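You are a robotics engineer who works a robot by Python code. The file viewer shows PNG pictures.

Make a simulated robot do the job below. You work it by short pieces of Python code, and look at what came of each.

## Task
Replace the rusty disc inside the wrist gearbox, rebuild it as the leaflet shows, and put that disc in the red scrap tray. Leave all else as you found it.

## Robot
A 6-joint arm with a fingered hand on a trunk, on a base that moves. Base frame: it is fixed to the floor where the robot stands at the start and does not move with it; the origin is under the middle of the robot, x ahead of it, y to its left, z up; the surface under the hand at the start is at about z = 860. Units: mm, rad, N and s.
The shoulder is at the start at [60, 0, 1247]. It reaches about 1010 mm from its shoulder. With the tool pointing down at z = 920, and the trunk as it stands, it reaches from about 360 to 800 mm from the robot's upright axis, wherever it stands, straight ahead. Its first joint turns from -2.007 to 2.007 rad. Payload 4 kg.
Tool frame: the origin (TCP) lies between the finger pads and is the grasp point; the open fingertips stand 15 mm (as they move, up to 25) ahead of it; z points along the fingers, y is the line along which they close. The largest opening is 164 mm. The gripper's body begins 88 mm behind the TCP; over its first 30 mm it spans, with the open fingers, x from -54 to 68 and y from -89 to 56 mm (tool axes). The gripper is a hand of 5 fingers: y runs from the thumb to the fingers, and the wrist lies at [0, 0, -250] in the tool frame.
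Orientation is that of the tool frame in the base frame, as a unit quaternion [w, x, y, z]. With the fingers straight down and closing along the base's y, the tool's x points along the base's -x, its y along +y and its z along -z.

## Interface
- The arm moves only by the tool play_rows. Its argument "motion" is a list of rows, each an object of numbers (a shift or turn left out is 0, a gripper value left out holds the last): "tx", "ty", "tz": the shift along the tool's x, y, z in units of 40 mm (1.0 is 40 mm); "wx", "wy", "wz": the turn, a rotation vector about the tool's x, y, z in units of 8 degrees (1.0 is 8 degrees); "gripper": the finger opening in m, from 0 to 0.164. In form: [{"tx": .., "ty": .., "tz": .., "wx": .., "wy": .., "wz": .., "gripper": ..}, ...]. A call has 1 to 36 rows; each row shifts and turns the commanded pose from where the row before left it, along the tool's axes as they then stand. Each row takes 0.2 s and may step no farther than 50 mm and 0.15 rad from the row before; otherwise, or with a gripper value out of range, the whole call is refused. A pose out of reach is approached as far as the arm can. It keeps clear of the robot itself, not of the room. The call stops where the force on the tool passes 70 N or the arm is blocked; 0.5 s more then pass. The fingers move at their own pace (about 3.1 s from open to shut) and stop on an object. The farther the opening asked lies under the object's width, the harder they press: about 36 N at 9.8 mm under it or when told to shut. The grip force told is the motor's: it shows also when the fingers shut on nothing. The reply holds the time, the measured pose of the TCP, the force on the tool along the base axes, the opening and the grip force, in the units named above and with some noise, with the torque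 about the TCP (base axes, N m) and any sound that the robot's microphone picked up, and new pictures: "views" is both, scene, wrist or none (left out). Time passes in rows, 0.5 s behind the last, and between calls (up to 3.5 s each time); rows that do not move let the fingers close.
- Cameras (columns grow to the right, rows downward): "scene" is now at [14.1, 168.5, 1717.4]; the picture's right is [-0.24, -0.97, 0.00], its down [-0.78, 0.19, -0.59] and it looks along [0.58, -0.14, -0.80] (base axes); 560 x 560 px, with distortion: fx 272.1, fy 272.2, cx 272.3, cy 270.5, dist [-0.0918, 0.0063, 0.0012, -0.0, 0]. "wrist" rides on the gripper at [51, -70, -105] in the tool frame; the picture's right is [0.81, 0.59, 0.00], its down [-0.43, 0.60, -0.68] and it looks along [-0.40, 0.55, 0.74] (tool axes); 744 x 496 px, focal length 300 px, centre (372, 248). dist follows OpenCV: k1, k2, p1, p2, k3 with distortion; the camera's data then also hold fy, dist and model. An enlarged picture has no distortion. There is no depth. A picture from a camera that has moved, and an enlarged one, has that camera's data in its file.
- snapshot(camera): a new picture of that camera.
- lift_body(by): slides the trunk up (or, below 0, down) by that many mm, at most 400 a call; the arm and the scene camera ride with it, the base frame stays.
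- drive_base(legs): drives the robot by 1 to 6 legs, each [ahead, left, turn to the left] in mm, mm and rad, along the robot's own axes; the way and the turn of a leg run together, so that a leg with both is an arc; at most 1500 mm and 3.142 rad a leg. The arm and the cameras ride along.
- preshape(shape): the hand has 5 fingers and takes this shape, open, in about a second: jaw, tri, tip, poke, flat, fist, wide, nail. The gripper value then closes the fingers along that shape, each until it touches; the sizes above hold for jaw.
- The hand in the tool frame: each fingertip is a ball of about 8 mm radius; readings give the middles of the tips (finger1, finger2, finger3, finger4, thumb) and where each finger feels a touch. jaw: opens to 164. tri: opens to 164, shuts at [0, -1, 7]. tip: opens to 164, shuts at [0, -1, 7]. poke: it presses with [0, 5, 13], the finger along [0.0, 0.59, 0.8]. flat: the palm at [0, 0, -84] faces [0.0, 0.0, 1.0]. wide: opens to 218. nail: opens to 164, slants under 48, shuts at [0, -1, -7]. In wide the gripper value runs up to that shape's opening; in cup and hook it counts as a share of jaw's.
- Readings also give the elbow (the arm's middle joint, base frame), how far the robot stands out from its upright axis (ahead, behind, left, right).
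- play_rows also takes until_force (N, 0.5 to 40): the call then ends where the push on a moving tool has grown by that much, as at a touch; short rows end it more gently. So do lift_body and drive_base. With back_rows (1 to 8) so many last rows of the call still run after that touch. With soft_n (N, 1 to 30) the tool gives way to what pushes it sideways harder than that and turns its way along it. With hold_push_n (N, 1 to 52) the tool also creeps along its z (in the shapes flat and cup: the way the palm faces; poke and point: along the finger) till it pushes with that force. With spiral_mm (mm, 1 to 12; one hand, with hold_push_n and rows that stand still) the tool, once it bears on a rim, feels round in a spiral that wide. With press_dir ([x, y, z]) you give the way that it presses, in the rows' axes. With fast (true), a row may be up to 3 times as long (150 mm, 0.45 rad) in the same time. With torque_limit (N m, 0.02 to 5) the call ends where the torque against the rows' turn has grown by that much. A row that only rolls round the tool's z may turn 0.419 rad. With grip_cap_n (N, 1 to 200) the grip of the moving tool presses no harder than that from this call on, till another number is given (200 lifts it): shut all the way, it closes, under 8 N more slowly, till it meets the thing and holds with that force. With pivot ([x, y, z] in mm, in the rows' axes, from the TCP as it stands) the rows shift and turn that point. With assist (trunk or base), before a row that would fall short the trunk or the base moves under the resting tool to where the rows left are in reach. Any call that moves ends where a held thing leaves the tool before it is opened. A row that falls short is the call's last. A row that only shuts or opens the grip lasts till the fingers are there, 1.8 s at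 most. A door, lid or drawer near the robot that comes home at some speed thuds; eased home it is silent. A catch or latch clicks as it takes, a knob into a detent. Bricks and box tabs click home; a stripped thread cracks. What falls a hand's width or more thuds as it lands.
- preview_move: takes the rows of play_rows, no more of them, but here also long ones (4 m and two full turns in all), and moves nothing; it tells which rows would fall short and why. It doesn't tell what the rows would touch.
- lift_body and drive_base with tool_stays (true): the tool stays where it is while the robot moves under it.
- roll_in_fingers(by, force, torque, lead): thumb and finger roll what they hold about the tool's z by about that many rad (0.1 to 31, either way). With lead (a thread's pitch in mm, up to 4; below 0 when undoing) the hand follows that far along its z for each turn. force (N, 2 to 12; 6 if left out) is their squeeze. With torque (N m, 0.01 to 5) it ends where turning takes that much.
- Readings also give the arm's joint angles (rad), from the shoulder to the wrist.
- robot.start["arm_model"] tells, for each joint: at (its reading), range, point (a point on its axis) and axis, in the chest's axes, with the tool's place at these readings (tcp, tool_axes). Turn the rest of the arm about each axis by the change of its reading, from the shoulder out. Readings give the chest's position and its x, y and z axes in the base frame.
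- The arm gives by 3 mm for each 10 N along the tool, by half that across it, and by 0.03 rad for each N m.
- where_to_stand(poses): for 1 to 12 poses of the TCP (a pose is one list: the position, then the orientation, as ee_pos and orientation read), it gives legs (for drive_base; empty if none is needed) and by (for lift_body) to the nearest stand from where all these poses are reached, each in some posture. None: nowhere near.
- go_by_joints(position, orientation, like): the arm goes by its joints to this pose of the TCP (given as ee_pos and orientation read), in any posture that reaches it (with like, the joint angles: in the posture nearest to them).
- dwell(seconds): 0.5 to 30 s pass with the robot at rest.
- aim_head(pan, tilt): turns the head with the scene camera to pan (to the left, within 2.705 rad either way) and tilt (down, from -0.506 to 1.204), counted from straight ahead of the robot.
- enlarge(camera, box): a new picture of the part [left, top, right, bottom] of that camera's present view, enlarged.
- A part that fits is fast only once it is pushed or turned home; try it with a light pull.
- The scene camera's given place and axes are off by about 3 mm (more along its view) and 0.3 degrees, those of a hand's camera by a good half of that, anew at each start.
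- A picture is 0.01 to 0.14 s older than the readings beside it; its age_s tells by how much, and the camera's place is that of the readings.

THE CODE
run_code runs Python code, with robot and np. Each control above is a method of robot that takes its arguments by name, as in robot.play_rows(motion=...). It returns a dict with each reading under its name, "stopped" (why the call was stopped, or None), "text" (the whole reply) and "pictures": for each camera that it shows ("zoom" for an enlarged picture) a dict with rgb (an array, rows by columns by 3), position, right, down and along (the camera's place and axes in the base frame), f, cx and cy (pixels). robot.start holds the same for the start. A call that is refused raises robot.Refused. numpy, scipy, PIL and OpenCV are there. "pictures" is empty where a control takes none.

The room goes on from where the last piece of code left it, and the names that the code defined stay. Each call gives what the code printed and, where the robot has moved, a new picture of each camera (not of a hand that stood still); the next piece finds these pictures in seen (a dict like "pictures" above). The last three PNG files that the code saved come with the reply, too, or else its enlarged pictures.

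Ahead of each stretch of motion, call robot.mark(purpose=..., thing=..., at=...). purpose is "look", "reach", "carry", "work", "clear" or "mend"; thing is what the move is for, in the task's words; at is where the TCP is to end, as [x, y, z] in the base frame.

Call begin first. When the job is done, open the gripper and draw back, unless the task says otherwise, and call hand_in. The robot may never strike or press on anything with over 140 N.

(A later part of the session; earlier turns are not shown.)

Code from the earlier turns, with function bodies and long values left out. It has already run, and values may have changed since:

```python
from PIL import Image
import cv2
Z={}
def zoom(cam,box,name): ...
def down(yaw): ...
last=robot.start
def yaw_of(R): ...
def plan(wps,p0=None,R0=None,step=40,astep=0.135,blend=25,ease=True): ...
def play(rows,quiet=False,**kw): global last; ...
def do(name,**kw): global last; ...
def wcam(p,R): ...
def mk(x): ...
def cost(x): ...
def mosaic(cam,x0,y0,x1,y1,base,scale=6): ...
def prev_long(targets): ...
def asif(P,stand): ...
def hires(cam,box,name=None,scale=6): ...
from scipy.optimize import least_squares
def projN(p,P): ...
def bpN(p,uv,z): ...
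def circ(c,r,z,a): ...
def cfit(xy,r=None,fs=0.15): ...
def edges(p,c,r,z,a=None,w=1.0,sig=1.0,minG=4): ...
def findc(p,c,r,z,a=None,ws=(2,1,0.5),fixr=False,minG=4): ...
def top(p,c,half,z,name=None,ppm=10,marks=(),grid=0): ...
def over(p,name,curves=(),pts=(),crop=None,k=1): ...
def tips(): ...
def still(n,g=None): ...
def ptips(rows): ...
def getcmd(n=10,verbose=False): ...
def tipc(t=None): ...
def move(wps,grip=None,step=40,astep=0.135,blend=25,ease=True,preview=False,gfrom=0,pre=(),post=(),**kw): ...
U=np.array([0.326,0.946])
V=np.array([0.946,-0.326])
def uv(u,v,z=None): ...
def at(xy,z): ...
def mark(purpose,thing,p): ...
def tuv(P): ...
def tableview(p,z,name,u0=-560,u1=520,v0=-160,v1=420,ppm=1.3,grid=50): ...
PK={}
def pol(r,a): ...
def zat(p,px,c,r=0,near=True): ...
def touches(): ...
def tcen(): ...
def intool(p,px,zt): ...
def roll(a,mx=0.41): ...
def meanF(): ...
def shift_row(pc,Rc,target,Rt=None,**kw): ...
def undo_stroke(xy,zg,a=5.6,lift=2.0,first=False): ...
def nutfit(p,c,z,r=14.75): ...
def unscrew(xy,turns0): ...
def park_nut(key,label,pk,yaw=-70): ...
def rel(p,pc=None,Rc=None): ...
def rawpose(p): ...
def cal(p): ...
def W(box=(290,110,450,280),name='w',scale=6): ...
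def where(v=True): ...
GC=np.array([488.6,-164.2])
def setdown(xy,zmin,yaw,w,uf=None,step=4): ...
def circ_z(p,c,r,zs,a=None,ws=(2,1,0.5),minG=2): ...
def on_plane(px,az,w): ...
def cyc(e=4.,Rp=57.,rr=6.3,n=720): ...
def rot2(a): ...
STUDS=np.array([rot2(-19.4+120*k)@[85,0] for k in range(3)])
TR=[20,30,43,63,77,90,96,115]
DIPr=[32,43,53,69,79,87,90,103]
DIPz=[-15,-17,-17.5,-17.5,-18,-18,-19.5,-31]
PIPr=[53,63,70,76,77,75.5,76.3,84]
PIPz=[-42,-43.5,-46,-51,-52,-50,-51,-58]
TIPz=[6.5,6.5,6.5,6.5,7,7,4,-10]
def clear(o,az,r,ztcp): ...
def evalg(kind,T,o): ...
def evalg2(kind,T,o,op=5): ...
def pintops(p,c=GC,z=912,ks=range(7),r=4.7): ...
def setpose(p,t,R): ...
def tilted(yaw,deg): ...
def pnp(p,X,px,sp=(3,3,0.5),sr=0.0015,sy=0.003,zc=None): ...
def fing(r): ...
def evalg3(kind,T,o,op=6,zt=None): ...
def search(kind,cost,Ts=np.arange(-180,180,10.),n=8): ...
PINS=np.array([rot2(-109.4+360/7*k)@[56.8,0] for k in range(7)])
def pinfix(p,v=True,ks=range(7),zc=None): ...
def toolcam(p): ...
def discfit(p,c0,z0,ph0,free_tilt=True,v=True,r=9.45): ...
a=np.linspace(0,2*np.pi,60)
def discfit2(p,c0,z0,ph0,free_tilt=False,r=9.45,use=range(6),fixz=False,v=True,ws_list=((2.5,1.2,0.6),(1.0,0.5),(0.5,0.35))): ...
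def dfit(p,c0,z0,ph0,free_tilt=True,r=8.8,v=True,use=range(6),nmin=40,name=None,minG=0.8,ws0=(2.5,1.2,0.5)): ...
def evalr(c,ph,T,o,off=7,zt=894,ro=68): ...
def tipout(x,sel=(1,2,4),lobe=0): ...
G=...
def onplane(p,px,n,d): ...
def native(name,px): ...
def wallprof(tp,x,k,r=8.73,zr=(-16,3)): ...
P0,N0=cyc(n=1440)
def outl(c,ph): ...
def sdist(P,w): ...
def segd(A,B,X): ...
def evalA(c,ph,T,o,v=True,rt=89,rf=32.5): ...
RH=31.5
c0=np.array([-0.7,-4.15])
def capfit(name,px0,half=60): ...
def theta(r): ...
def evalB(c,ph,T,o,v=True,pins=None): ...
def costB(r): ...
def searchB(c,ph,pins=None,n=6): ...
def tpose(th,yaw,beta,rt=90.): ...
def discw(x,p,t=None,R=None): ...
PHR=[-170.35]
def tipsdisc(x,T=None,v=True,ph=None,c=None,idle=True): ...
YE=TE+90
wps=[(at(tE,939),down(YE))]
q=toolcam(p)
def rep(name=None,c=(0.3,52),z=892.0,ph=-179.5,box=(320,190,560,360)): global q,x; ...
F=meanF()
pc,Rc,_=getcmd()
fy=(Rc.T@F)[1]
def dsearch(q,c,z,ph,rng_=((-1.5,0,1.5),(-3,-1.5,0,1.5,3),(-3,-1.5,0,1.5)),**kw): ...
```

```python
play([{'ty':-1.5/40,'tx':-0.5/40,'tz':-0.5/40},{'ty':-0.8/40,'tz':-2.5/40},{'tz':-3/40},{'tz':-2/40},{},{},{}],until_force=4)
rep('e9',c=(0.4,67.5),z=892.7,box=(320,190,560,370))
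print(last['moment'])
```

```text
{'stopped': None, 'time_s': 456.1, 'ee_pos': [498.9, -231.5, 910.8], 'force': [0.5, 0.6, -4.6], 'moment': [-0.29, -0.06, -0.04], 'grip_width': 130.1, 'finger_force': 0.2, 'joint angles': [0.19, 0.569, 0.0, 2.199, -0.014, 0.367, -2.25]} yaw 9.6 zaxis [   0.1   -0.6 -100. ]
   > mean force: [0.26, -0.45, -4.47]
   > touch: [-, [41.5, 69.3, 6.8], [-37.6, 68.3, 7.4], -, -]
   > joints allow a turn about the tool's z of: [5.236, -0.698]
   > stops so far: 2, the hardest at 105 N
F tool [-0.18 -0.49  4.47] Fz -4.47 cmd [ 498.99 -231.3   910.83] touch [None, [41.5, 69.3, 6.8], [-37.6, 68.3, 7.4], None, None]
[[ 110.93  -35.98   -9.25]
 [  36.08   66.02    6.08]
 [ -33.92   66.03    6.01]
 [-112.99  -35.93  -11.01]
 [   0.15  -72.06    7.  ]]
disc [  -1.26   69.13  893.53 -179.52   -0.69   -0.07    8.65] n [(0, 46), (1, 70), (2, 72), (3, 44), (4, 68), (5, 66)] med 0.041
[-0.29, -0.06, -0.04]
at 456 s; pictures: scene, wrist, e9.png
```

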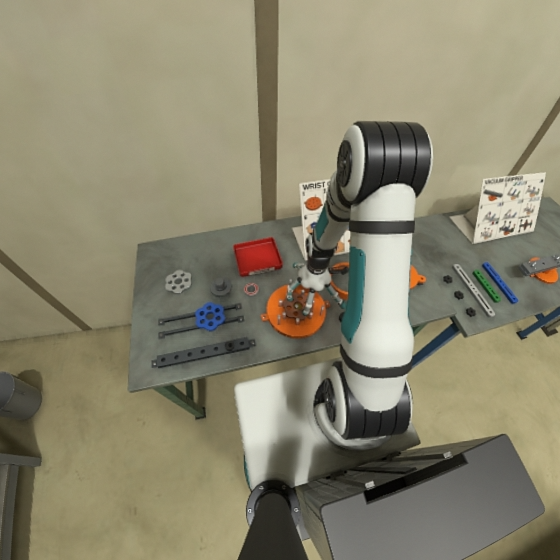

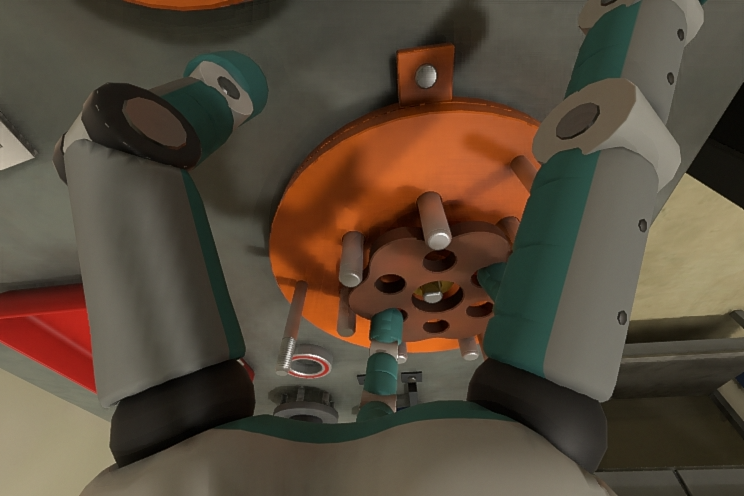

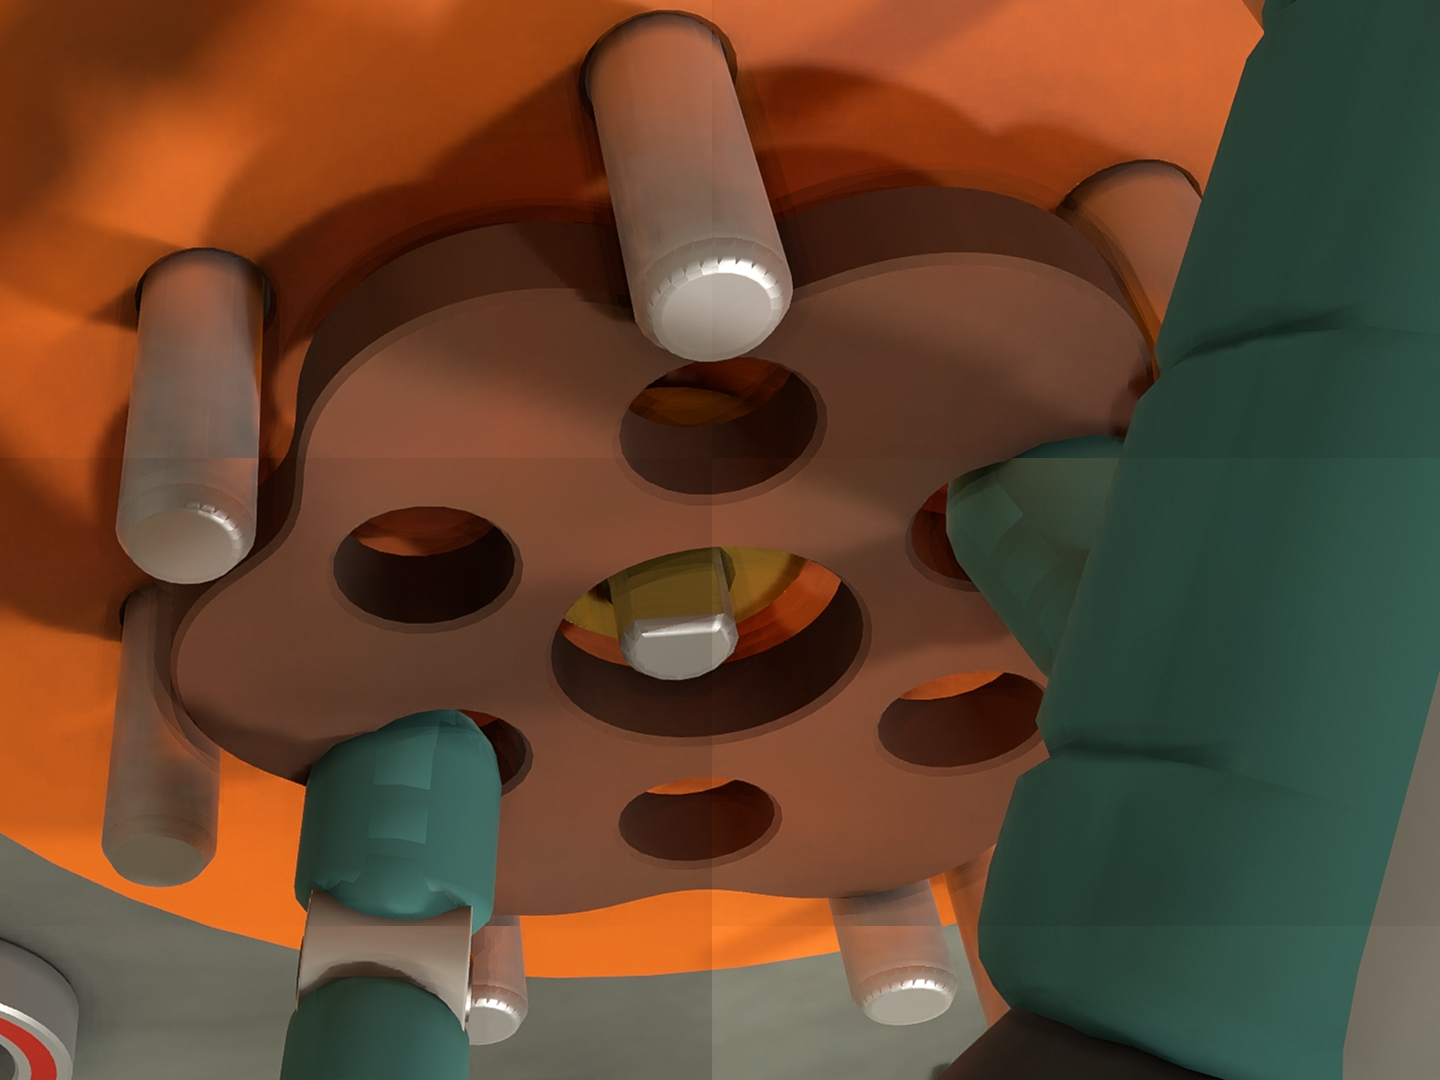

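```python
pc,Rc,_=getcmd()
tL=pc[:2]-1.0*Rc[:2,1]-0.8*Rc[:2,0]
mark('carry','rusty disc',at(tL,975))
move([(at(tL,915),down(YE)),(at(tL,936),down(YE))],step=6,blend=2,post=[{'tz':-10/40},{'tz':-15/40},{'tz':-10/40},{'tz':-4/40},{},{}])
rep('e10',c=(-1.2,69.1),z=893.5,box=(320,190,560,370))
p=W((0,0,744,496),'e11',2)
```

```text
{'stopped': None, 'time_s': 458.7, 'ee_pos': [499.2, -231.7, 972.6], 'force': [0.3, 0.1, -3.8], 'moment': [-0.3, -0.08, 0.02], 'grip_width': 128.3, 'finger_force': 0.0, 'joint angles': [0.19, 0.403, 0.0, 2.22, -0.01, 0.511, -2.253]} yaw 9.6 zaxis [   0.1   -0.6 -100. ]
   > mean force: [-0.18, 0.06, -4.37]
   > touch: [-, [40.8, 65.6, 7.7], [-38.7, 66.0, 8.4], -, -]
   > joints allow a turn about the tool's z of: [5.236, -0.698]
   > stops so far: 2, the hardest at 105 N
F tool [0.17 0.09 4.37] Fz -4.37 cmd [ 499.89 -232.47  974.97] touch [None, [40.8, 65.6, 7.7], [-38.7, 66.0, 8.4], None, None]
[[ 110.9   -35.97   -9.22]
 [  35.92   63.19    5.99]
 [ -34.03   64.14    5.82]
 [-113.11  -35.93  -11.32]
 [  -0.07  -72.04    6.73]]
disc [  -1.11   66.48  893.2  -178.18   -4.88   -0.07    8.7 ] n [(1, 48), (2, 41), (3, 44), (4, 52), (5, 56)] med 0.094
at 459 s; pictures: scene, wrist, e10.png, e11.png
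```

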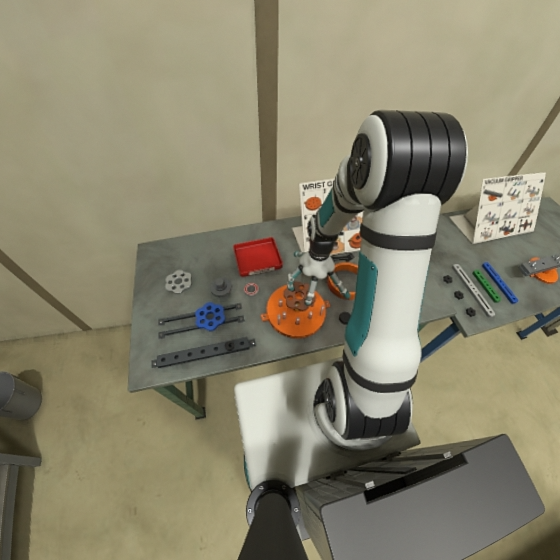

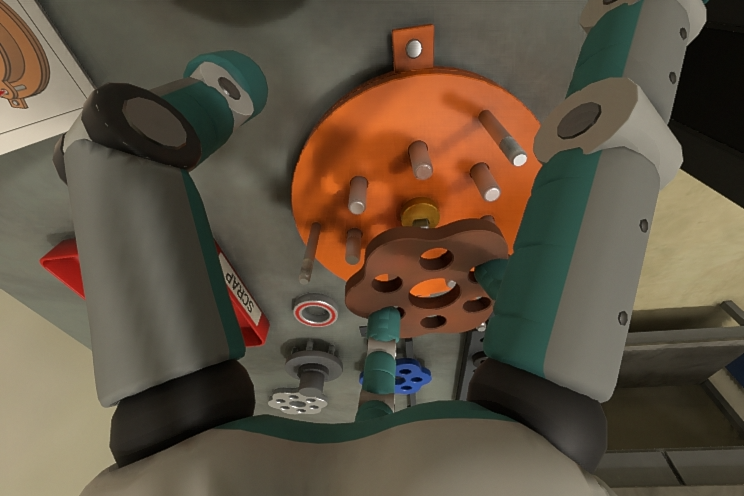

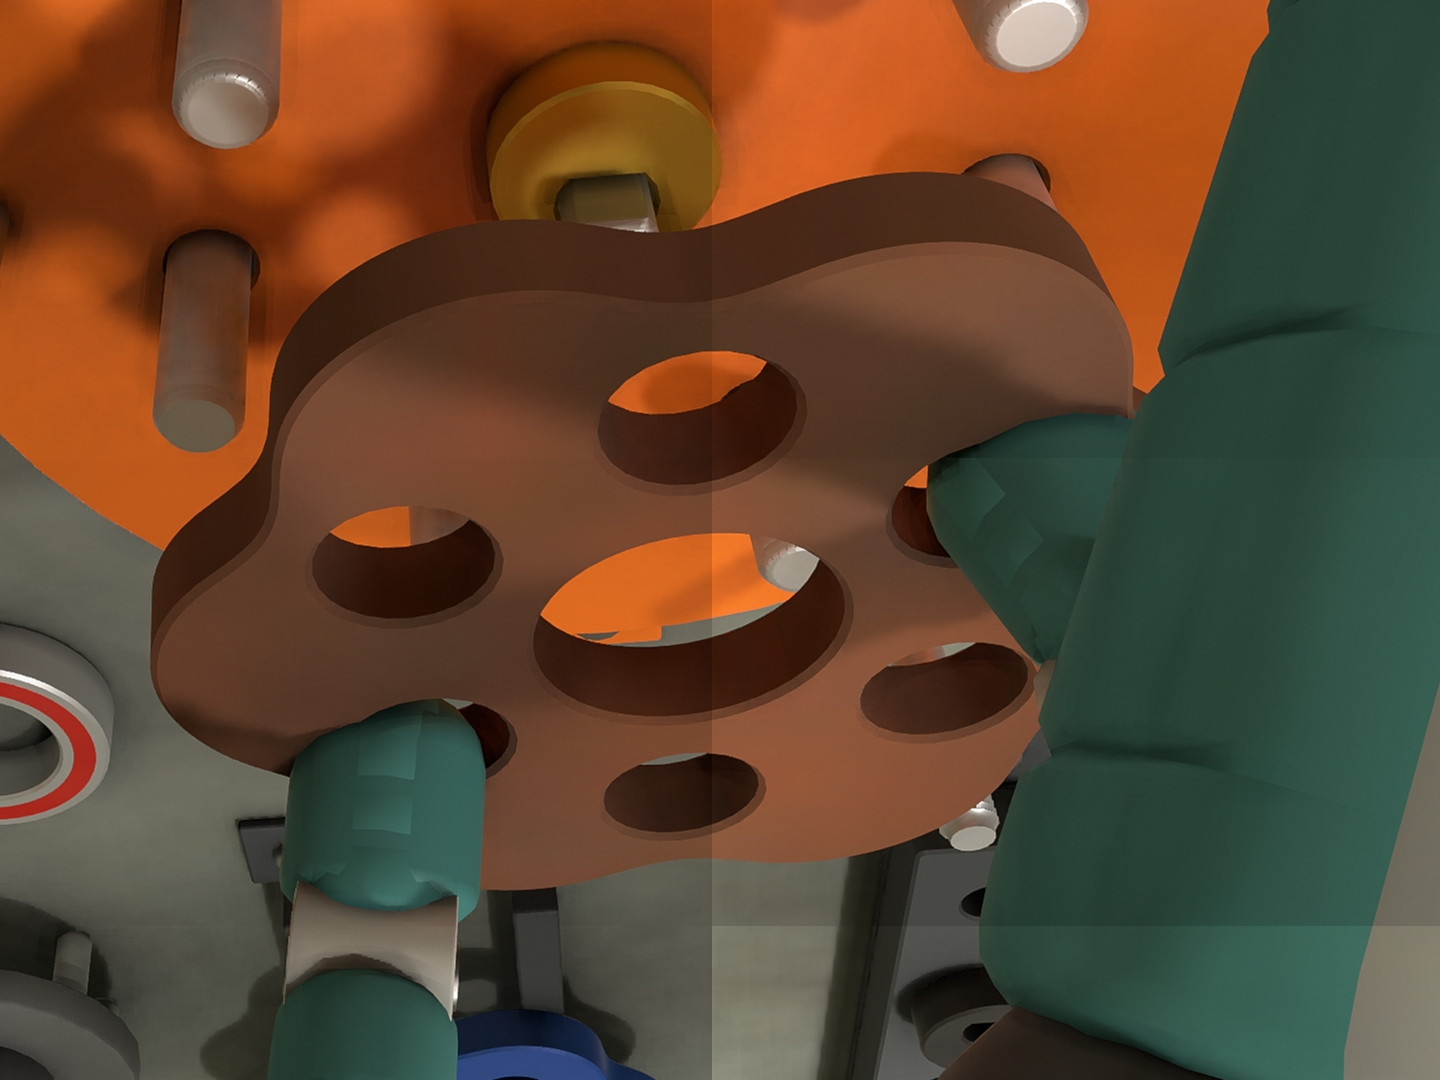

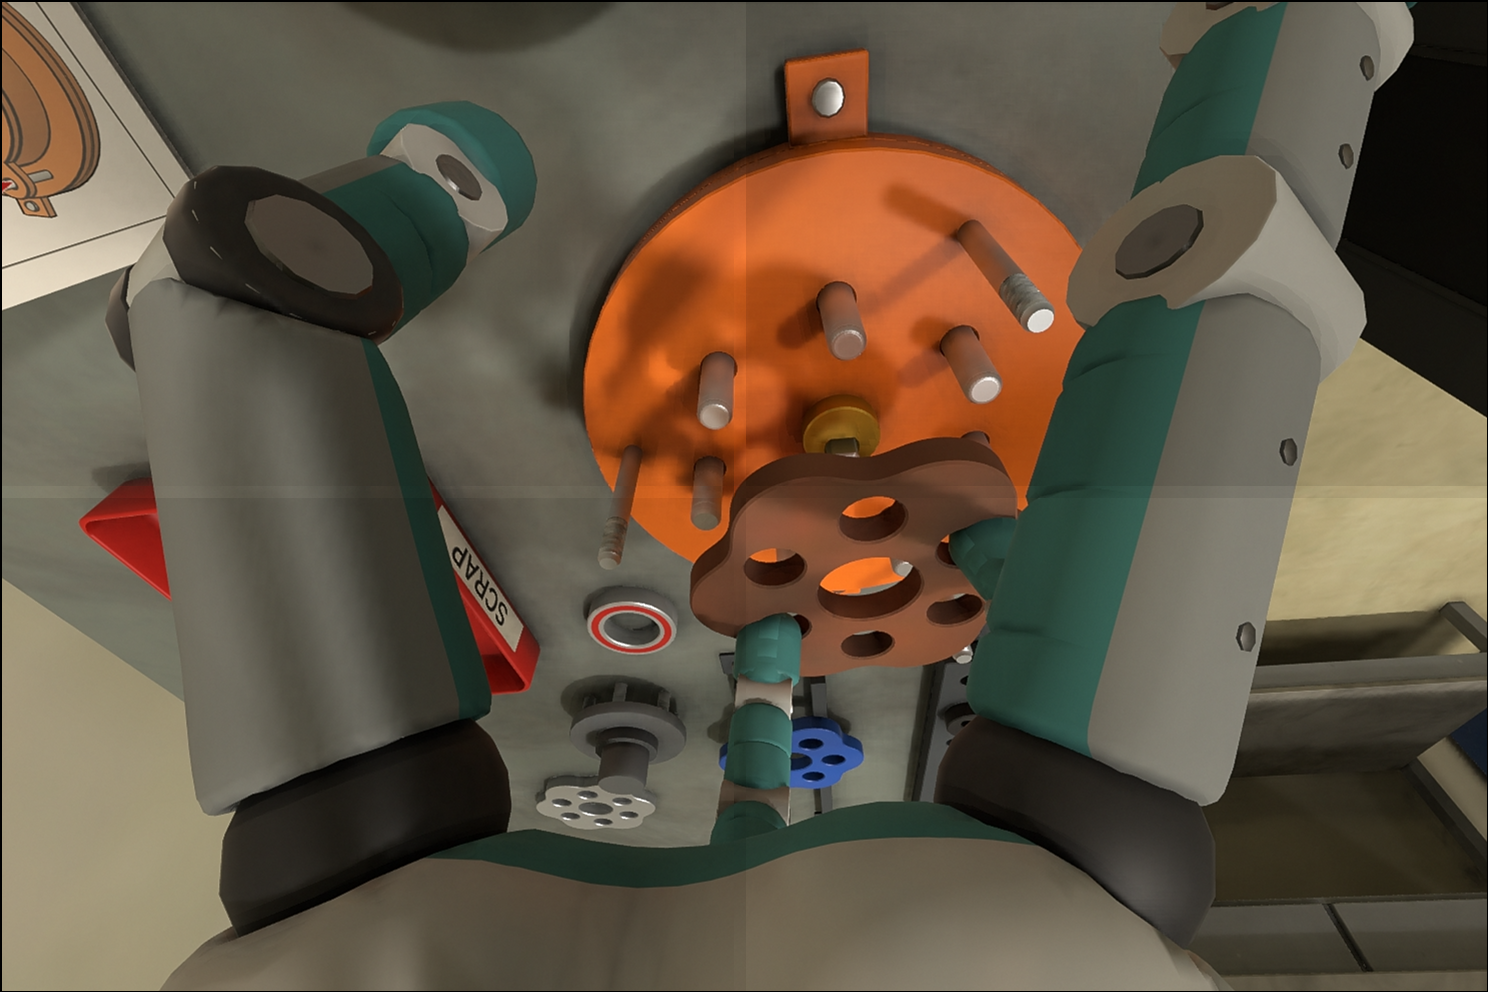

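```python
YR=-45.;Rr_=down(YR)
cR=uv(412,-79.5)[:2]
tR=cR-65.5*Rr_[:2,1]-1.0*Rr_[:2,0]
pc,Rc,_=getcmd()
mark('carry','rusty disc',at(tR,894))
wps=[(at(pc[:2]+[2,25],985),down(YE-3)),(at(tR,975),down(YR)),(at(tR,906),down(YR))]
move(wps,preview=True,step=30)
move(wps,step=30,blend=25,post=[{}])
rep('e12',c=(-1.1,66.5),z=893.2,ph=-178.2,box=(300,150,600,400))
```

```text
Traceback (most recent call last):
  File "code154", line 3, in <module>
    cR=uv(412,-79.5)[:2]
       ~~^^^^^^^^^^^
  File "code19", line 13, in uv
    q=G+u*U+v*V
      ~^~~~
ValueError: operands could not be broadcast together with shapes (340,) (2,)
at 459 s; pictures: none, as the robot has not moved
```

```python
print(np.shape(G),U,V,GC,c0,np.shape(a))
_G=np.array([490.4,-164.6]);_U=np.array([0.326,0.946]);_U/=np.linalg.norm(_U);_V=np.array([_U[1],-_U[0]])
def uv(u,v,z=None):
    q=_G+u*_U+v*_V
    return q if z is None else np.r_[q,z]
def tuv(p):
    d=np.array(p,float)[:2]-_G;return np.array([d@_U,d@_V])
YR=-45.;Rr_=down(YR)
cR=uv(412,-79.5)
tR=cR-65.5*Rr_[:2,1]-1.0*Rr_[:2,0]
print(cR,tR,tuv(PK['black'][0]) if 'black' in PK else PK.keys())
pc,Rc,_=getcmd()
wps=[(at(pc[:2]+[2,25],985),down(YE-3)),(at(tR,975),down(YR)),(at(tR,906),down(YR))]
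move(wps,preview=True,step=30)
```

```text
(340,) [0.33 0.95] [ 0.95 -0.33] [ 488.6 -164.2] [-0.7  -4.15] (60,)
[549.47 250.82] [503.86 203.8 ] dict_keys(['cap', 'nutC', 'nutA', 'nutB', 'cover', 'ring', 'bearing', 'output', 'blue', 'cam'])
18 every row is in reach
fingertips at the last pose, as now bent (base frame): [[399.0, 257.0, 915.0], [522.0, 274.0, 900.0], [572.0, 225.0, 900.0], [558.0, 99.0, 917.0], [452.0, 153.0, 899.0]]
at 459 s; pictures: scene, wrist
```

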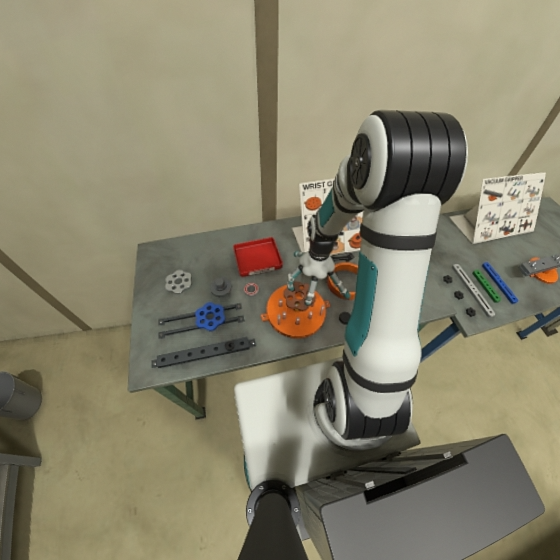

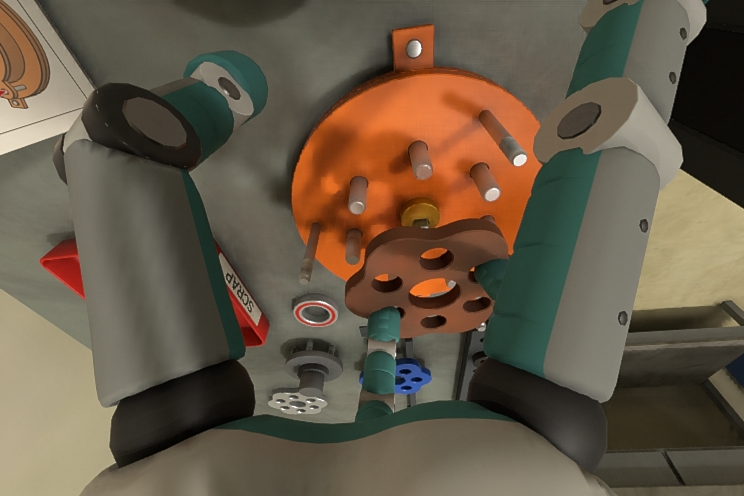

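```python
mark('carry','rusty disc',at(tR,894))
move(wps,step=30,blend=25,post=[{}])
rep('e12',c=(-1.1,66.5),z=893.2,ph=-178.2,box=(240,100,600,400))
```

```text
{'stopped': None, 'time_s': 462.9, 'ee_pos': [503.0, 203.2, 906.2], 'force': [0.4, 0.3, 0.4], 'moment': [-0.01, 0.01, 0.03], 'grip_width': 128.9, 'finger_force': 0.0, 'joint angles': [-0.901, 0.607, 0.0, 2.138, 0.002, 0.398, -0.216]} yaw -44.9 zaxis [  -0.3   -0.1 -100. ]
   > joints allow a turn about the tool's z of: [3.142, -2.793]
   > heard: thud
   > stops so far: 2, the hardest at 105 N
F tool [-0.07  0.49 -0.4 ] Fz 0.4 cmd [503.71 203.9  905.87] touch [None, None, None, None, None]
[[ 111.02  -35.7    -8.97]
 [  41.94   58.02    6.86]
 [ -43.33   57.94    6.83]
 [-113.12  -36.09  -11.1 ]
 [  -0.01  -71.94    6.99]]
need at least one array to concatenate
at 463 s; pictures: scene, wrist
```

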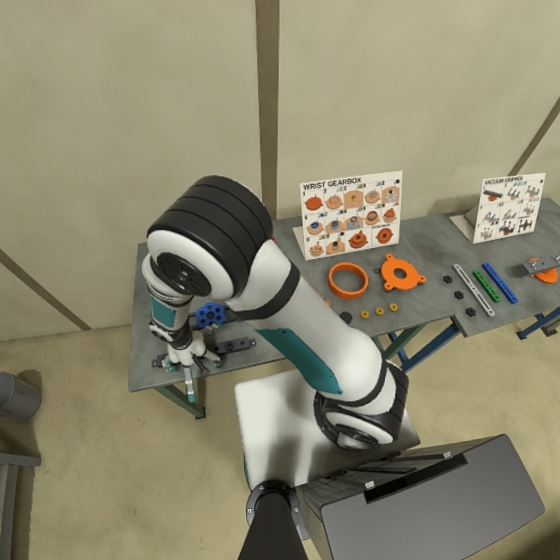

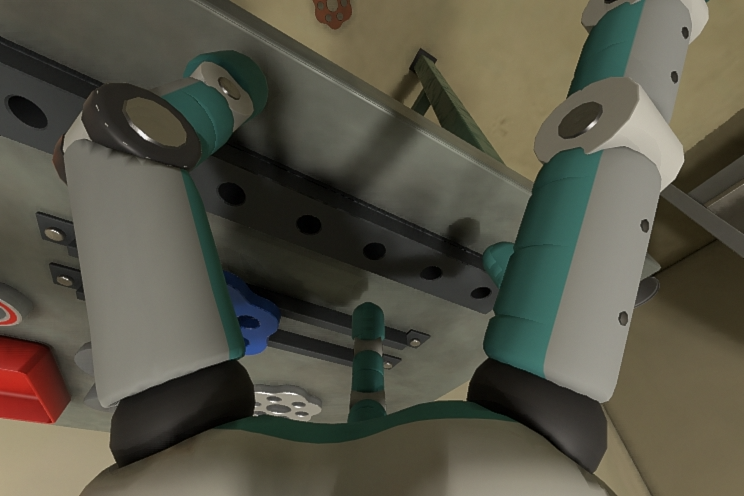

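```python
p1=W((250,0,420,110),'f1',6)
p2=zoom('scene',(120,280,330,490),'f2')
p3=W((0,0,744,496),'f3',2)
P=bpN(p1,((333-250)*6,12*6),10);print('floor disc',P,tuv(P))
print(last['text'])
```

```text
floor disc [501.77 100.19  10.  ] [254.04 -75.52]
time_s: 462.9
ee_pos: [503.0, 203.2, 906.2]
orientation: [-0.001, 0.382, 0.924, -0.001]
force: [0.4, 0.3, 0.4]
moment: [-0.01, 0.01, 0.03]
grip_width: 128.9
finger_force: 0.0
shape: nail
fingertips: [[110.8, -35.6, -9.7], [42.0, 58.8, 6.5], [-43.3, 58.1, 7.4], [-112.6, -36.6, -11.1], [-0.6, -71.4, 7.2]]
joint angles: [-0.901, 0.607, 0.0, 2.138, 0.002, 0.398, -0.216]
elbow: [339.4, 100.2, 1515.7]
joints allow a turn about the tool's z of: [3.142, -2.793]
trunk travel left (down, up): [-775.0, 215.0]
robot x, y, heading: [87.1, -4.8, -0.332]
stands out: [424.0, 329.0, 426.0, 314.0]
chest position: [88.8, -5.0, 1246.2]
chest axes: [[0.9456, -0.3254, -0.0007], [0.3254, 0.9456, -0.0022], [0.0014, 0.0018, 1.0]]
head pan, tilt: [-0.241, 0.934]
heard: thud
stops so far: 2, the hardest at 105 N
at 463 s; pictures: f1.png, f2.png, f3.png
```

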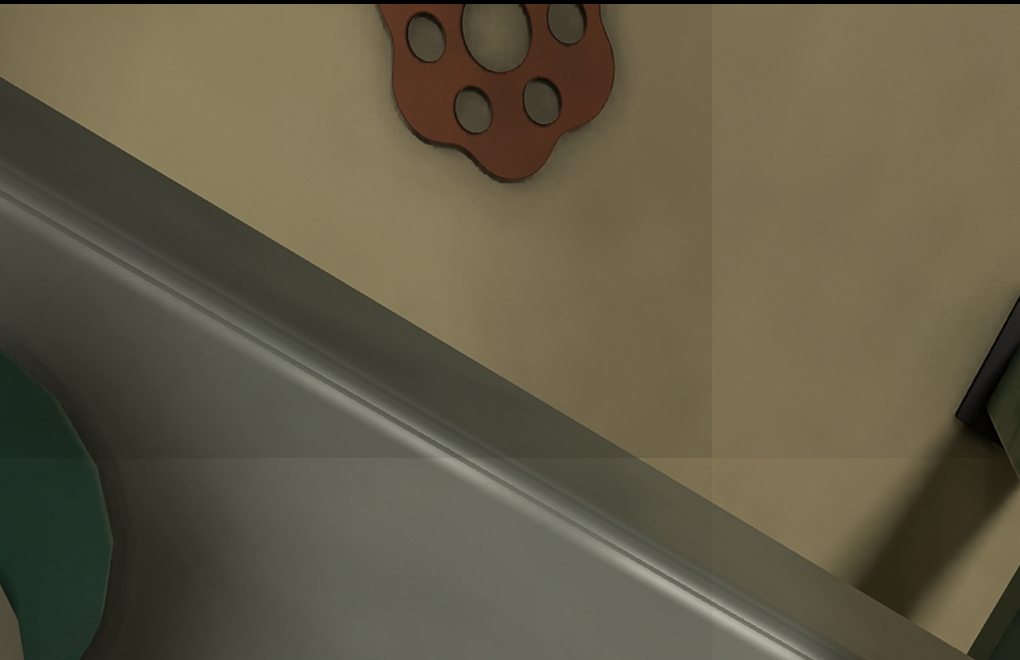

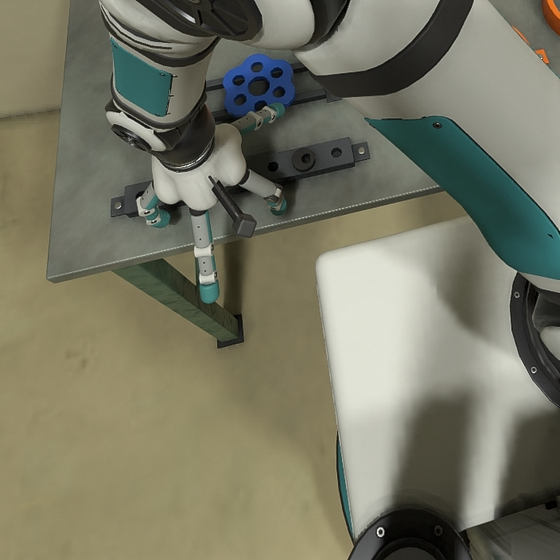

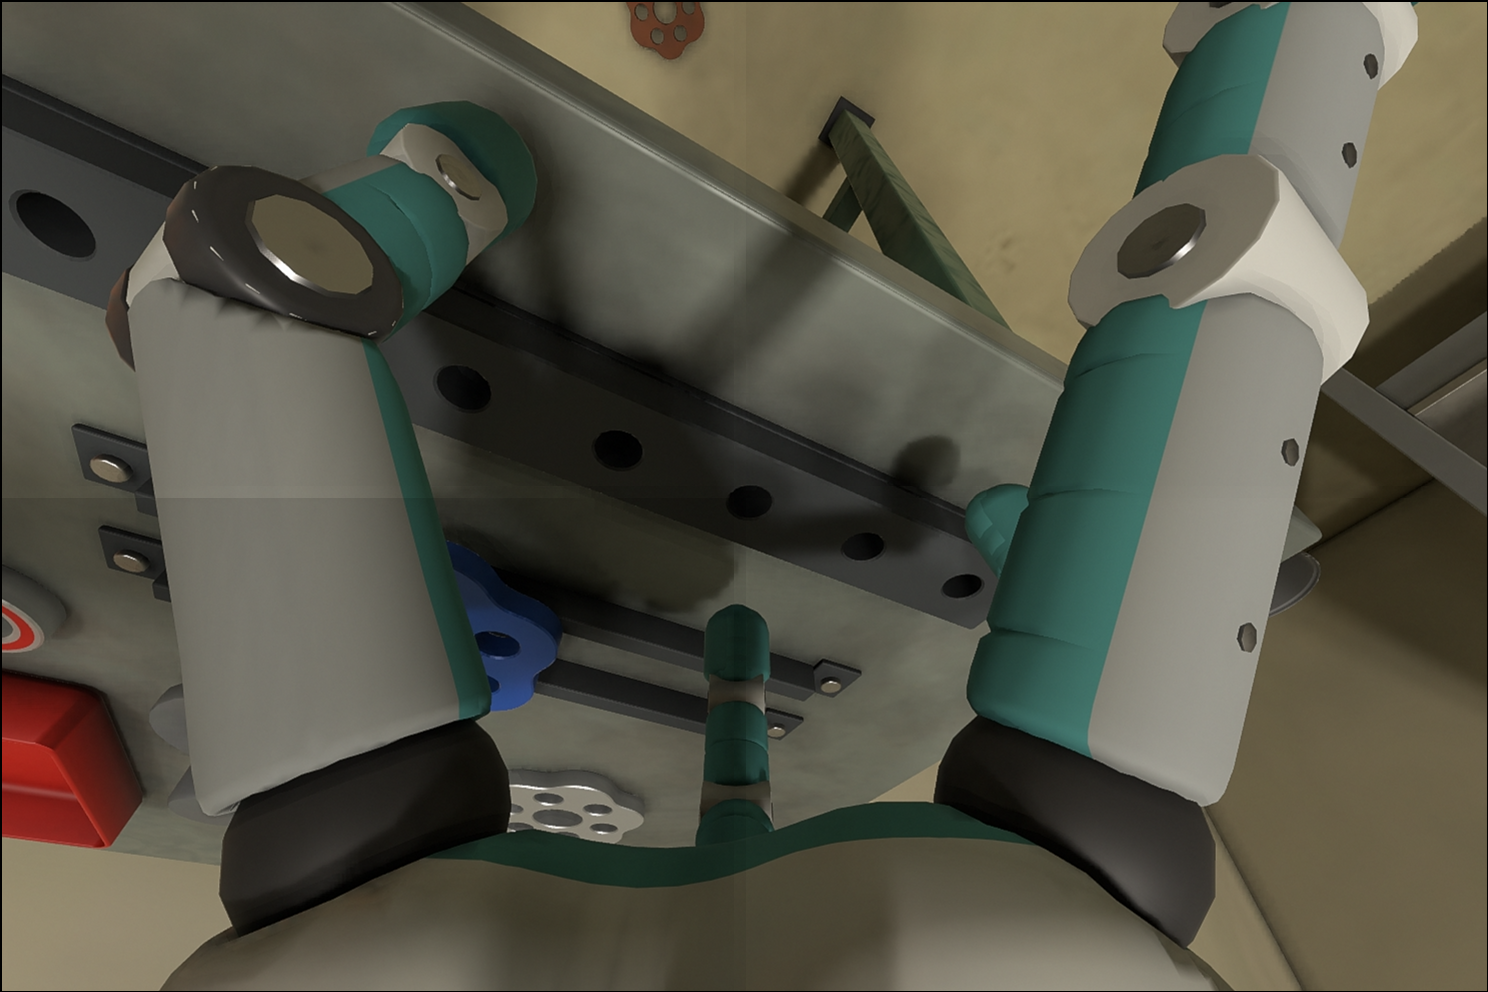

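```python
print(PINS,STUDS,PHR,PK)
print(np.shape(P0),np.shape(N0))
for k in ['YP','YB','tB','TE','gK','DW']: print(k,globals().get(k))
print([k for k in Z.keys()])
```

```text
[[-18.87 -53.58]
 [ 30.12 -48.15]
 [ 56.43  -6.47]
 [ 40.24  40.08]
 [ -6.25  56.46]
 [-48.03  30.32]
 [-53.65 -18.65]] [[ 80.17 -28.23]
 [-15.64  83.55]
 [-64.54 -55.32]] [-170.35] {'cap': (array([ 372.2, -293.4,  875.3]), -109), 'nutC': (array([ 341.42, -351.45,  878.08]), -70), 'nutA': (array([ 322.78, -405.49,  876.23]), -70), 'nutB': (array([ 304.25, -459.02,  876.12]), -70), 'cover': (array([ 394.95, -586.4 ,  886.  ]), -109.4), 'ring': (array([ 480.33, -393.88,  890.48]), -109.4), 'bearing': (array([649.82, -76.29, 875.13]), -109.4), 'output': (array([709.62,  17.07, 911.12]), -109.4), 'blue': (array([618.33,  95.95, 882.66]), 80.6), 'cam': (array([493.77,  94.68, 879.08]), -47.5)}
(1440, 2) (1440, 2)
YP 80.6
YB 55.2
tB [ 481.6 -162.6]
TE -80.35
gK [ 490.58 -159.43  889.87]
DW [-1.9  0.3  0. ]
['a1', 'a2', 'a3', 'b0', 'b1', 'b2', 'c1', 'd0', 'e0', 'e1', 'e2', 'e3', 'e4', 'e5', 'e6', 'e7', 'e8', 'e9', 't0', 'n1', 'n2', 'n3', 'n4', 'n5', 'n6', 'n7', 'n8', 'n9', 'nB0', 'd1', 'c0', 'c2', 'd2', 'c3', 'd3', 'c4', 'r0', 'r1', 'r2', 'r3', 'o0', 'o1', 'o2', 'o3', 'o4', 'o5', 'o6', 'o7', 'db0', 'db0f', 'r0f', 'o0f', 'r1f', 'db1', 'db2', 'db3', 'db4', 'db5', 'db6', 'db7', 'db8', 'db9', 'db10', 'db11', 'db12', 's_rails', 'b3', 's_g', 'k1', 'k1z', 'k2', 'k3', 'k4', 'k5', 'k6', 'k7', 'k8', 'r4', 'r5', 'r5a', 'r5b', 'r5c', 'r6', 'r7', 'r8', 'r9', 'r10', 'r11', 'full', 'r11z', 'np125', 'np105', 'np88', 'np74', 'np62', 'np50', 'h1', 'h2', 'h3', 'h4', 'h5', 'a4', 'e10', 'e11', 'e12', 'f1', 'f2', 'f3']
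at 463 s; pictures: none, as the robot has not moved
```

```python
from scipy.optimize import fsolve,brentq
Pc,Nc=outl(c0,-169.4)
def hit(o,az,d,P=Pc):
    e=rot2(az)[:,0]
    return brentq(lambda r:sdist(P,o+e*r)-d,30,80)
def solveo(T,d=(1.5,2.5,2.5),dr=0,P=Pc,c=c0):
    f=lambda o:[hit(o,T,d[0],P)-hit(o,T+144.2,d[1],P)-dr,hit(o,T+144.2,d[1],P)-hit(o,T-144.2,d[2],P)]
    s=least_squares(f,c,diff_step=None,x_scale=1,method='lm' ) if False else least_squares(f,np.array(c,float)+0.01,jac=lambda o:np.array([(np.array(f(o+dd))-np.array(f(o-dd)))/0.6 for dd in np.eye(2)*0.3]).T)
    return s.x,hit(s.x,T+144.2,d[1],P),np.abs(s.fun).max()
res=[]
for T in np.arange(-180,180,2.):
    o,r,err=solveo(T)
    cl=[];ang=[]
    for az in (T,T+144.2,T-144.2):
        cl.append([clear(GC*0+o,az,rr,897)[0] for rr in (r,r+5,r+10)]+[clear(o,az,r+10,897)[1]])
        w=o+rot2(az)[:,0]*r;m=np.argmin(np.linalg.norm(Pc-w,axis=1));ang.append((np.degrees(np.arctan2(Nc[m,1],Nc[m,0]))-az+180)%360-180)
    idle=min(min(clear(o,az,rr,897)) for az in (T+72,T-72) for rr in (94,104,115))
    cl=np.array(cl);res.append((T,o,r,err,cl,ang,idle))
    if cl[:,:3].min()>-4: print(T,'yaw',T+90,'o',o,'r %.1f err %.1f'%(r,err),'pin',cl[:,:3].min(1),'at grip',cl[:,0],'stud',cl[:,3].min().round(0),'ang',np.round(ang),'idle %.0f'%idle)
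```

```text
-180.0 yaw -90.0 o [ 1.21 -2.42] r 54.4 err 0.0 pin [ 1.17  5.61 -3.52] at grip [ 1.17  5.61 -3.52] stud 11.0 ang [ 23. -16.  -6.] idle -4
-136.0 yaw -46.0 o [-5.39 -2.78] r 53.6 err 0.0 pin [ 8.46 -2.9  -3.97] at grip [ 8.46 -2.9  -3.97] stud -9.0 ang [ -6.   2. -16.] idle 19
-36.0 yaw 54.0 o [ 0.02 -1.7 ] r 54.7 err 0.0 pin [ 5.11 -2.98  2.17] at grip [ 5.11 -2.98  2.17] stud 1.0 ang [-17.   6.  20.] idle 17
-34.0 yaw 56.0 o [ 0.8  -1.64] r 54.7 err 0.0 pin [ 7.59 -1.72  0.25] at grip [ 7.59 -1.72  0.25] stud 3.0 ang [-13.   7.  23.] idle 17
-32.0 yaw 58.0 o [ 1.52 -1.49] r 54.7 err 0.0 pin [10.07 -0.45 -1.64] at grip [10.07 -0.45 -1.64] stud 4.0 ang [-9.  8. 24.] idle 17
-30.0 yaw 60.0 o [ 2.16 -1.26] r 54.5 err 0.0 pin [ 8.15  0.86 -3.54] at grip [ 8.15  0.86 -3.54] stud 2.0 ang [-5.  9. 25.] idle 17
-14.0 yaw 76.0 o [ 0.26 -9.16] r 53.9 err 0.0 pin [ 1.18 -3.94 -3.79] at grip [ 1.18 -3.94 -3.79] stud -7.0 ang [ -4. -12. -13.] idle 12
10.0 yaw 100.0 o [-5.48 -5.06] r 53.1 err 0.0 pin [-3.2  -1.74 10.83] at grip [-3.2  -1.74 10.83] stud -7.0 ang [ 4. -2.  0.] idle 8
12.0 yaw 102.0 o [-5.44 -5.  ] r 53.1 err 0.0 pin [-1.07  0.09  9.09] at grip [-1.07  0.09  9.09] stud -4.0 ang [-8.  1.  2.] idle 5
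14.0 yaw 104.0 o [-5.15 -4.84] r 53.3 err 0.0 pin [1.08 1.72 7.18] at grip [1.08 1.72 7.18] stud -2.0 ang [-19.   2.   6.] idle 2
16.0 yaw 106.0 o [-4.66 -4.56] r 53.6 err 0.0 pin [3.35 3.14 5.14] at grip [3.35 3.14 5.14] stud 1.0 ang [-26.   3.   8.] idle -0
18.0 yaw 108.0 o [-4.05 -4.13] r 53.9 err 0.0 pin [5.69 4.41 3.03] at grip [5.69 4.41 3.03] stud 4.0 ang [-27.   4.  11.] idle -3
20.0 yaw 110.0 o [-3.44 -3.59] r 54.2 err 0.0 pin [8.08 5.59 0.91] at grip [8.08 5.59 0.91] stud 7.0 ang [-25.   5.  14.] idle -5
22.0 yaw 112.0 o [-2.9  -2.97] r 54.5 err 0.0 pin [ 8.6   6.73 -1.18] at grip [ 8.6   6.73 -1.18] stud 10.0 ang [-21.   6.  17.] idle -8
24.0 yaw 114.0 o [-2.46 -2.3 ] r 54.7 err 0.0 pin [ 6.2   7.86 -3.21] at grip [ 6.2   7.86 -3.21] stud 12.0 ang [-17.   6.  20.] idle -10
60.0 yaw 150.0 o [-0.16 -6.67] r 54.4 err 0.0 pin [-3.79 -3.98 10.26] at grip [-3.79 -3.98 10.26] stud 4.0 ang [ 23. -16.  -6.] idle -10
62.0 yaw 152.0 o [-0.83 -7.14] r 54.1 err 0.0 pin [-1.29 -1.9  11.38] at grip [-1.29 -1.9  11.38] stud 1.0 ang [ 26. -13.  -5.] idle -8
64.0 yaw 154.0 o [-1.42 -7.68] r 53.8 err 0.0 pin [ 1.15  0.23 10.65] at grip [ 1.15  0.23 10.65] stud -2.0 ang [ 27. -10.  -4.] idle -6
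66.0 yaw 156.0 o [-1.87 -8.19] r 53.4 err 0.0 pin [3.5  2.35 9.42] at grip [3.5  2.35 9.42] stud -5.0 ang [24. -7. -3.] idle -3
68.0 yaw 158.0 o [-2.16 -8.57] r 53.2 err 0.0 pin [5.74 4.38 8.02] at grip [5.74 4.38 8.02] stud -8.0 ang [15. -4. -2.] idle -1
70.0 yaw 160.0 o [-2.3  -8.74] r 53.1 err 0.0 pin [7.9  6.27 6.42] at grip [7.9  6.27 6.42] stud -10.0 ang [ 4. -2.  0.] idle 2
72.0 yaw 162.0 o [-2.34 -8.68] r 53.1 err 0.0 pin [8.48 8.   4.65] at grip [8.48 8.   4.65] stud -11.0 ang [-8.  1.  2.] idle 5
74.0 yaw 164.0 o [-2.33 -8.35] r 53.3 err 0.0 pin [6.29 9.54 2.72] at grip [6.29 9.54 2.72] stud -11.0 ang [-19.   2.   6.] idle 8
76.0 yaw 166.0 o [-2.32 -7.78] r 53.6 err 0.0 pin [ 4.   10.89  0.66] at grip [ 4.   10.89  0.66] stud -10.0 ang [-26.   3.   8.] idle 12
78.0 yaw 168.0 o [-2.39 -7.04] r 53.9 err 0.0 pin [ 1.61 10.63 -1.46] at grip [ 1.61 10.63 -1.46] stud -8.0 ang [-27.   4.  11.] idle 15
80.0 yaw 170.0 o [-2.55 -6.24] r 54.2 err 0.0 pin [-0.86  9.5  -3.59] at grip [-0.86  9.5  -3.59] stud -6.0 ang [-25.   5.  14.] idle 16
116.0 yaw 206.0 o [ 1.92 -3.35] r 54.7 err 0.0 pin [ 3.67 -2.95  8.58] at grip [ 3.67 -2.95  8.58] stud 1.0 ang [ 15. -21.  -7.] idle 15
118.0 yaw 208.0 o [ 1.78 -4.12] r 54.6 err 0.0 pin [ 6.14 -0.97  7.48] at grip [ 6.14 -0.97  7.48] stud -0.0 ang [ 19. -19.  -7.] idle 15
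120.0 yaw 210.0 o [ 1.75 -4.94] r 54.4 err 0.0 pin [8.54 1.09 6.37] at grip [8.54 1.09 6.37] stud -2.0 ang [ 23. -16.  -6.] idle 14
122.0 yaw 212.0 o [ 1.83 -5.76] r 54.1 err 0.0 pin [7.94 3.19 5.24] at grip [7.94 3.19 5.24] stud -4.0 ang [ 26. -13.  -5.] idle 13
124.0 yaw 214.0 o [ 2.   -6.54] r 53.8 err 0.0 pin [5.53 5.32 4.05] at grip [5.53 5.32 4.05] stud -6.0 ang [ 27. -10.  -4.] idle 13
126.0 yaw 216.0 o [ 2.22 -7.19] r 53.4 err 0.0 pin [3.21 7.41 2.74] at grip [3.21 7.41 2.74] stud -7.0 ang [24. -7. -3.] idle 10
128.0 yaw 218.0 o [ 2.4  -7.63] r 53.2 err 0.0 pin [1.04 9.4  1.26] at grip [1.04 9.4  1.26] stud -9.0 ang [15. -4. -2.] idle 7
130.0 yaw 220.0 o [ 2.48 -7.83] r 53.1 err 0.0 pin [-1.12 11.24 -0.4 ] at grip [-1.05 11.24 -0.4 ] stud -9.0 ang [ 4. -2.  0.] idle 4
132.0 yaw 222.0 o [ 2.4  -7.83] r 53.1 err 0.0 pin [-3.34 10.28 -2.24] at grip [-3.16 10.28 -2.24] stud -8.0 ang [-8.  1.  2.] idle 2
170.0 yaw 260.0 o [-1.29  0.21] r 54.4 err 0.0 pin [ 6.75 -3.96  2.76] at grip [ 6.75 -3.96  2.76] stud 24.0 ang [  2. -24. -10.] idle -11
172.0 yaw 262.0 o [-0.99 -0.34] r 54.6 err 0.0 pin [ 9.1  -2.11  1.45] at grip [ 9.1  -2.11  1.45] stud 21.0 ang [  6. -25.  -8.] idle -14
174.0 yaw 264.0 o [-0.59 -0.92] r 54.7 err 0.0 pin [ 8.49 -0.25  0.19] at grip [ 8.49 -0.25  0.19] stud 19.0 ang [ 11. -24.  -8.] idle -12
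176.0 yaw 266.0 o [-0.08 -1.48] r 54.7 err 0.0 pin [ 6.01  1.6  -1.04] at grip [ 6.01  1.6  -1.04] stud 16.0 ang [ 15. -21.  -7.] idle -9
178.0 yaw 268.0 o [ 0.52 -1.99] r 54.6 err 0.0 pin [ 3.58  3.57 -2.28] at grip [ 3.58  3.57 -2.28] stud 14.0 ang [ 19. -19.  -7.] idle -6
at 463 s; pictures: none, as the robot has not moved
```

```python
print(TR,TIPz,DIPr,DIPz,PIPr,PIPz,sep='\n')
from scipy import ndimage
# signed distance map of the seated disc (positive = outside the metal)
res_=0.25;n_=int(260/res_);gx=(np.arange(n_)-n_/2)*res_
mask=np.zeros((n_,n_),np.uint8)
topx=lambda P:np.round((np.array(P)/res_+n_/2)*16).astype(np.int32)
cv2.fillPoly(mask,[topx(Pc)],1,shift=4)
HOLES=np.array([c0+rot2(-169.4+60*k)@[RH,0] for k in range(6)])
for h in HOLES: cv2.circle(mask,tuple(topx(h)),int(8.67/res_*16),0,-1,shift=4)
SD=(ndimage.distance_transform_edt(1-mask)-ndimage.distance_transform_edt(mask))*res_
SDs=ndimage.gaussian_filter(SD,4)
GY,GX=np.gradient(SDs,res_)
def smp(A,P): P=np.asarray(P);return ndimage.map_coordinates(A,[P[...,1]/res_+n_/2,P[...,0]/res_+n_/2],order=1,mode='nearest')
def clr(tip,o,ztcp=897):
    d=tip-o;return clear(o,np.degrees(np.arctan2(d[1],d[0])),np.hypot(*d),ztcp)
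out=[]
ox,oy=np.meshgrid(np.arange(-45,45.1,1.),np.arange(-45,45.1,1.));O=np.c_[ox.ravel(),oy.ravel()]
for T in np.arange(-180,180,2.):
    E=np.array([rot2(az)[:,0] for az in (T,T+144.2,T-144.2)])
    for r in np.arange(20,60,1.):
        Pp=O[:,None,:]+r*E[None];s=smp(SD,Pp)
        ok=(np.abs(s-[1.5,2.5,2.5])<[1.0,1.5,1.5]).all(1)
        if not ok.any(): continue
        for i in np.where(ok)[0]:
            P3=Pp[i];Nn=np.c_[smp(GX,P3),smp(GY,P3)];Nn/=np.linalg.norm(Nn,axis=1)[:,None]
            ang=np.degrees(np.arccos((Nn*E).sum(1)))
            if ang.max()>40: continue
            lam=np.linalg.solve(np.r_[P3.T,[[1,1,1]]],np.r_[c0,1])
            if lam.min()<0.0: continue
            inh=[int(np.linalg.norm(HOLES-p_,axis=1).min()<9) for p_ in P3]
            cl=np.array([np.min([clr(O[i]+rr*e,O[i]) for rr in (r,r+6)],0) for e in E])
            idle=min(min(clear(O[i],az,rr,897)) for az in (T+72,T-72) for rr in (98,115))
            out.append((min(cl.min(),idle),T,r,O[i],inh,ang,lam,cl,idle))
out.sort(key=lambda t:-t[0]);seenk=set()
for m,T,r,o,inh,ang,lam,cl,idle in out:
    key=(tuple(inh),int((T+180)//12))
    if key in seenk or m<0.5: continue
    seenk.add(key);print('m %.1f T %d r %d'%(m,T,r),o,inh,'ang',ang.round(),'load',lam.round(2),'pin',cl[:,0].round(1),'stud',cl[:,1].round(0),'idle %.0f'%idle)
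```

```text
[20, 30, 43, 63, 77, 90, 96, 115]
[6.5, 6.5, 6.5, 6.5, 7, 7, 4, -10]
[32, 43, 53, 69, 79, 87, 90, 103]
[-15, -17, -17.5, -17.5, -18, -18, -19.5, -31]
[53, 63, 70, 76, 77, 75.5, 76.3, 84]
[-42, -43.5, -46, -51, -52, -50, -51, -58]
m 3.9 T -34 r 40 [-16.   2.] [1, 0, 0] ang [37. 39. 12.] load [0.67 0.24 0.09] pin [3.9 5.4 4.5] stud [24. 14. 42.] idle 9
m 3.9 T 120 r 41 [  7. -19.] [1, 0, 0] ang [37.  1. 33.] load [0.67 0.15 0.18] pin [11.4  7.6  3.9] stud [28. 54.  7.] idle 6
m 3.3 T -38 r 41 [-15.   5.] [1, 0, 0] ang [34. 35.  2.] load [0.68 0.2  0.13] pin [ 3.3  7.5 10. ] stud [25.  7. 49.] idle 11
m 0.9 T 78 r 42 [ -3. -21.] [1, 0, 0] ang [26. 28.  4.] load [0.67 0.19 0.14] pin [10.6  0.9  4.7] stud [29.  1. 60.] idle 1
m 0.7 T 118 r 40 [  5. -19.] [1, 0, 0] ang [37.  7. 37.] load [0.67 0.13 0.21] pin [11.6  4.1  0.7] stud [27. 51. 10.] idle 9
m 0.7 T 16 r 53 [-4. -5.] [0, 0, 0] ang [25.  5.  9.] load [0.48 0.26 0.26] pin [2.8 3.3 4.2] stud [31. 56.  2.] idle 1
at 463 s; pictures: none, as the robot has not moved
```

```python
pe=Z['e11']
im=Image.fromarray(pe['rgb'][760:850,520:680]).resize((1280,720),Image.BICUBIC);im.save('sp0.png')
px=np.array([(562,803),(589,794),(620,800),(628,814),(603,822),(572,816)],float)
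Hh=bpN(pe,px,869.5)[:,:2];cS=Hh.mean(0);print(cS,tuv(cS));d=Hh-cS
print(np.hypot(*d.T),np.degrees(np.arctan2(d[:,1],d[:,0])),np.degrees(np.arctan2(d[:,1],d[:,0]))%60)
for k in ('s_g','s_rails'):
    print(k,Z[k]['rgb'].shape,projN(Z[k],np.r_[cS,869.5]))
p=W((230,370,350,440),'sp1',6)
```

```text
[833.1  142.45] [401.95 223.96]
[30.53 32.18 31.27 30.32 32.76 30.83] [ -50.01 -115.51 -168.23  128.47   66.02    9.61] [ 9.99  4.49 11.77  8.47  6.02  9.61]
s_g (560, 560, 3) [-681.04   75.2 ]
s_rails (560, 560, 3) [147.94 112.94]
at 463 s; pictures: sp0.png, sp1.png
```

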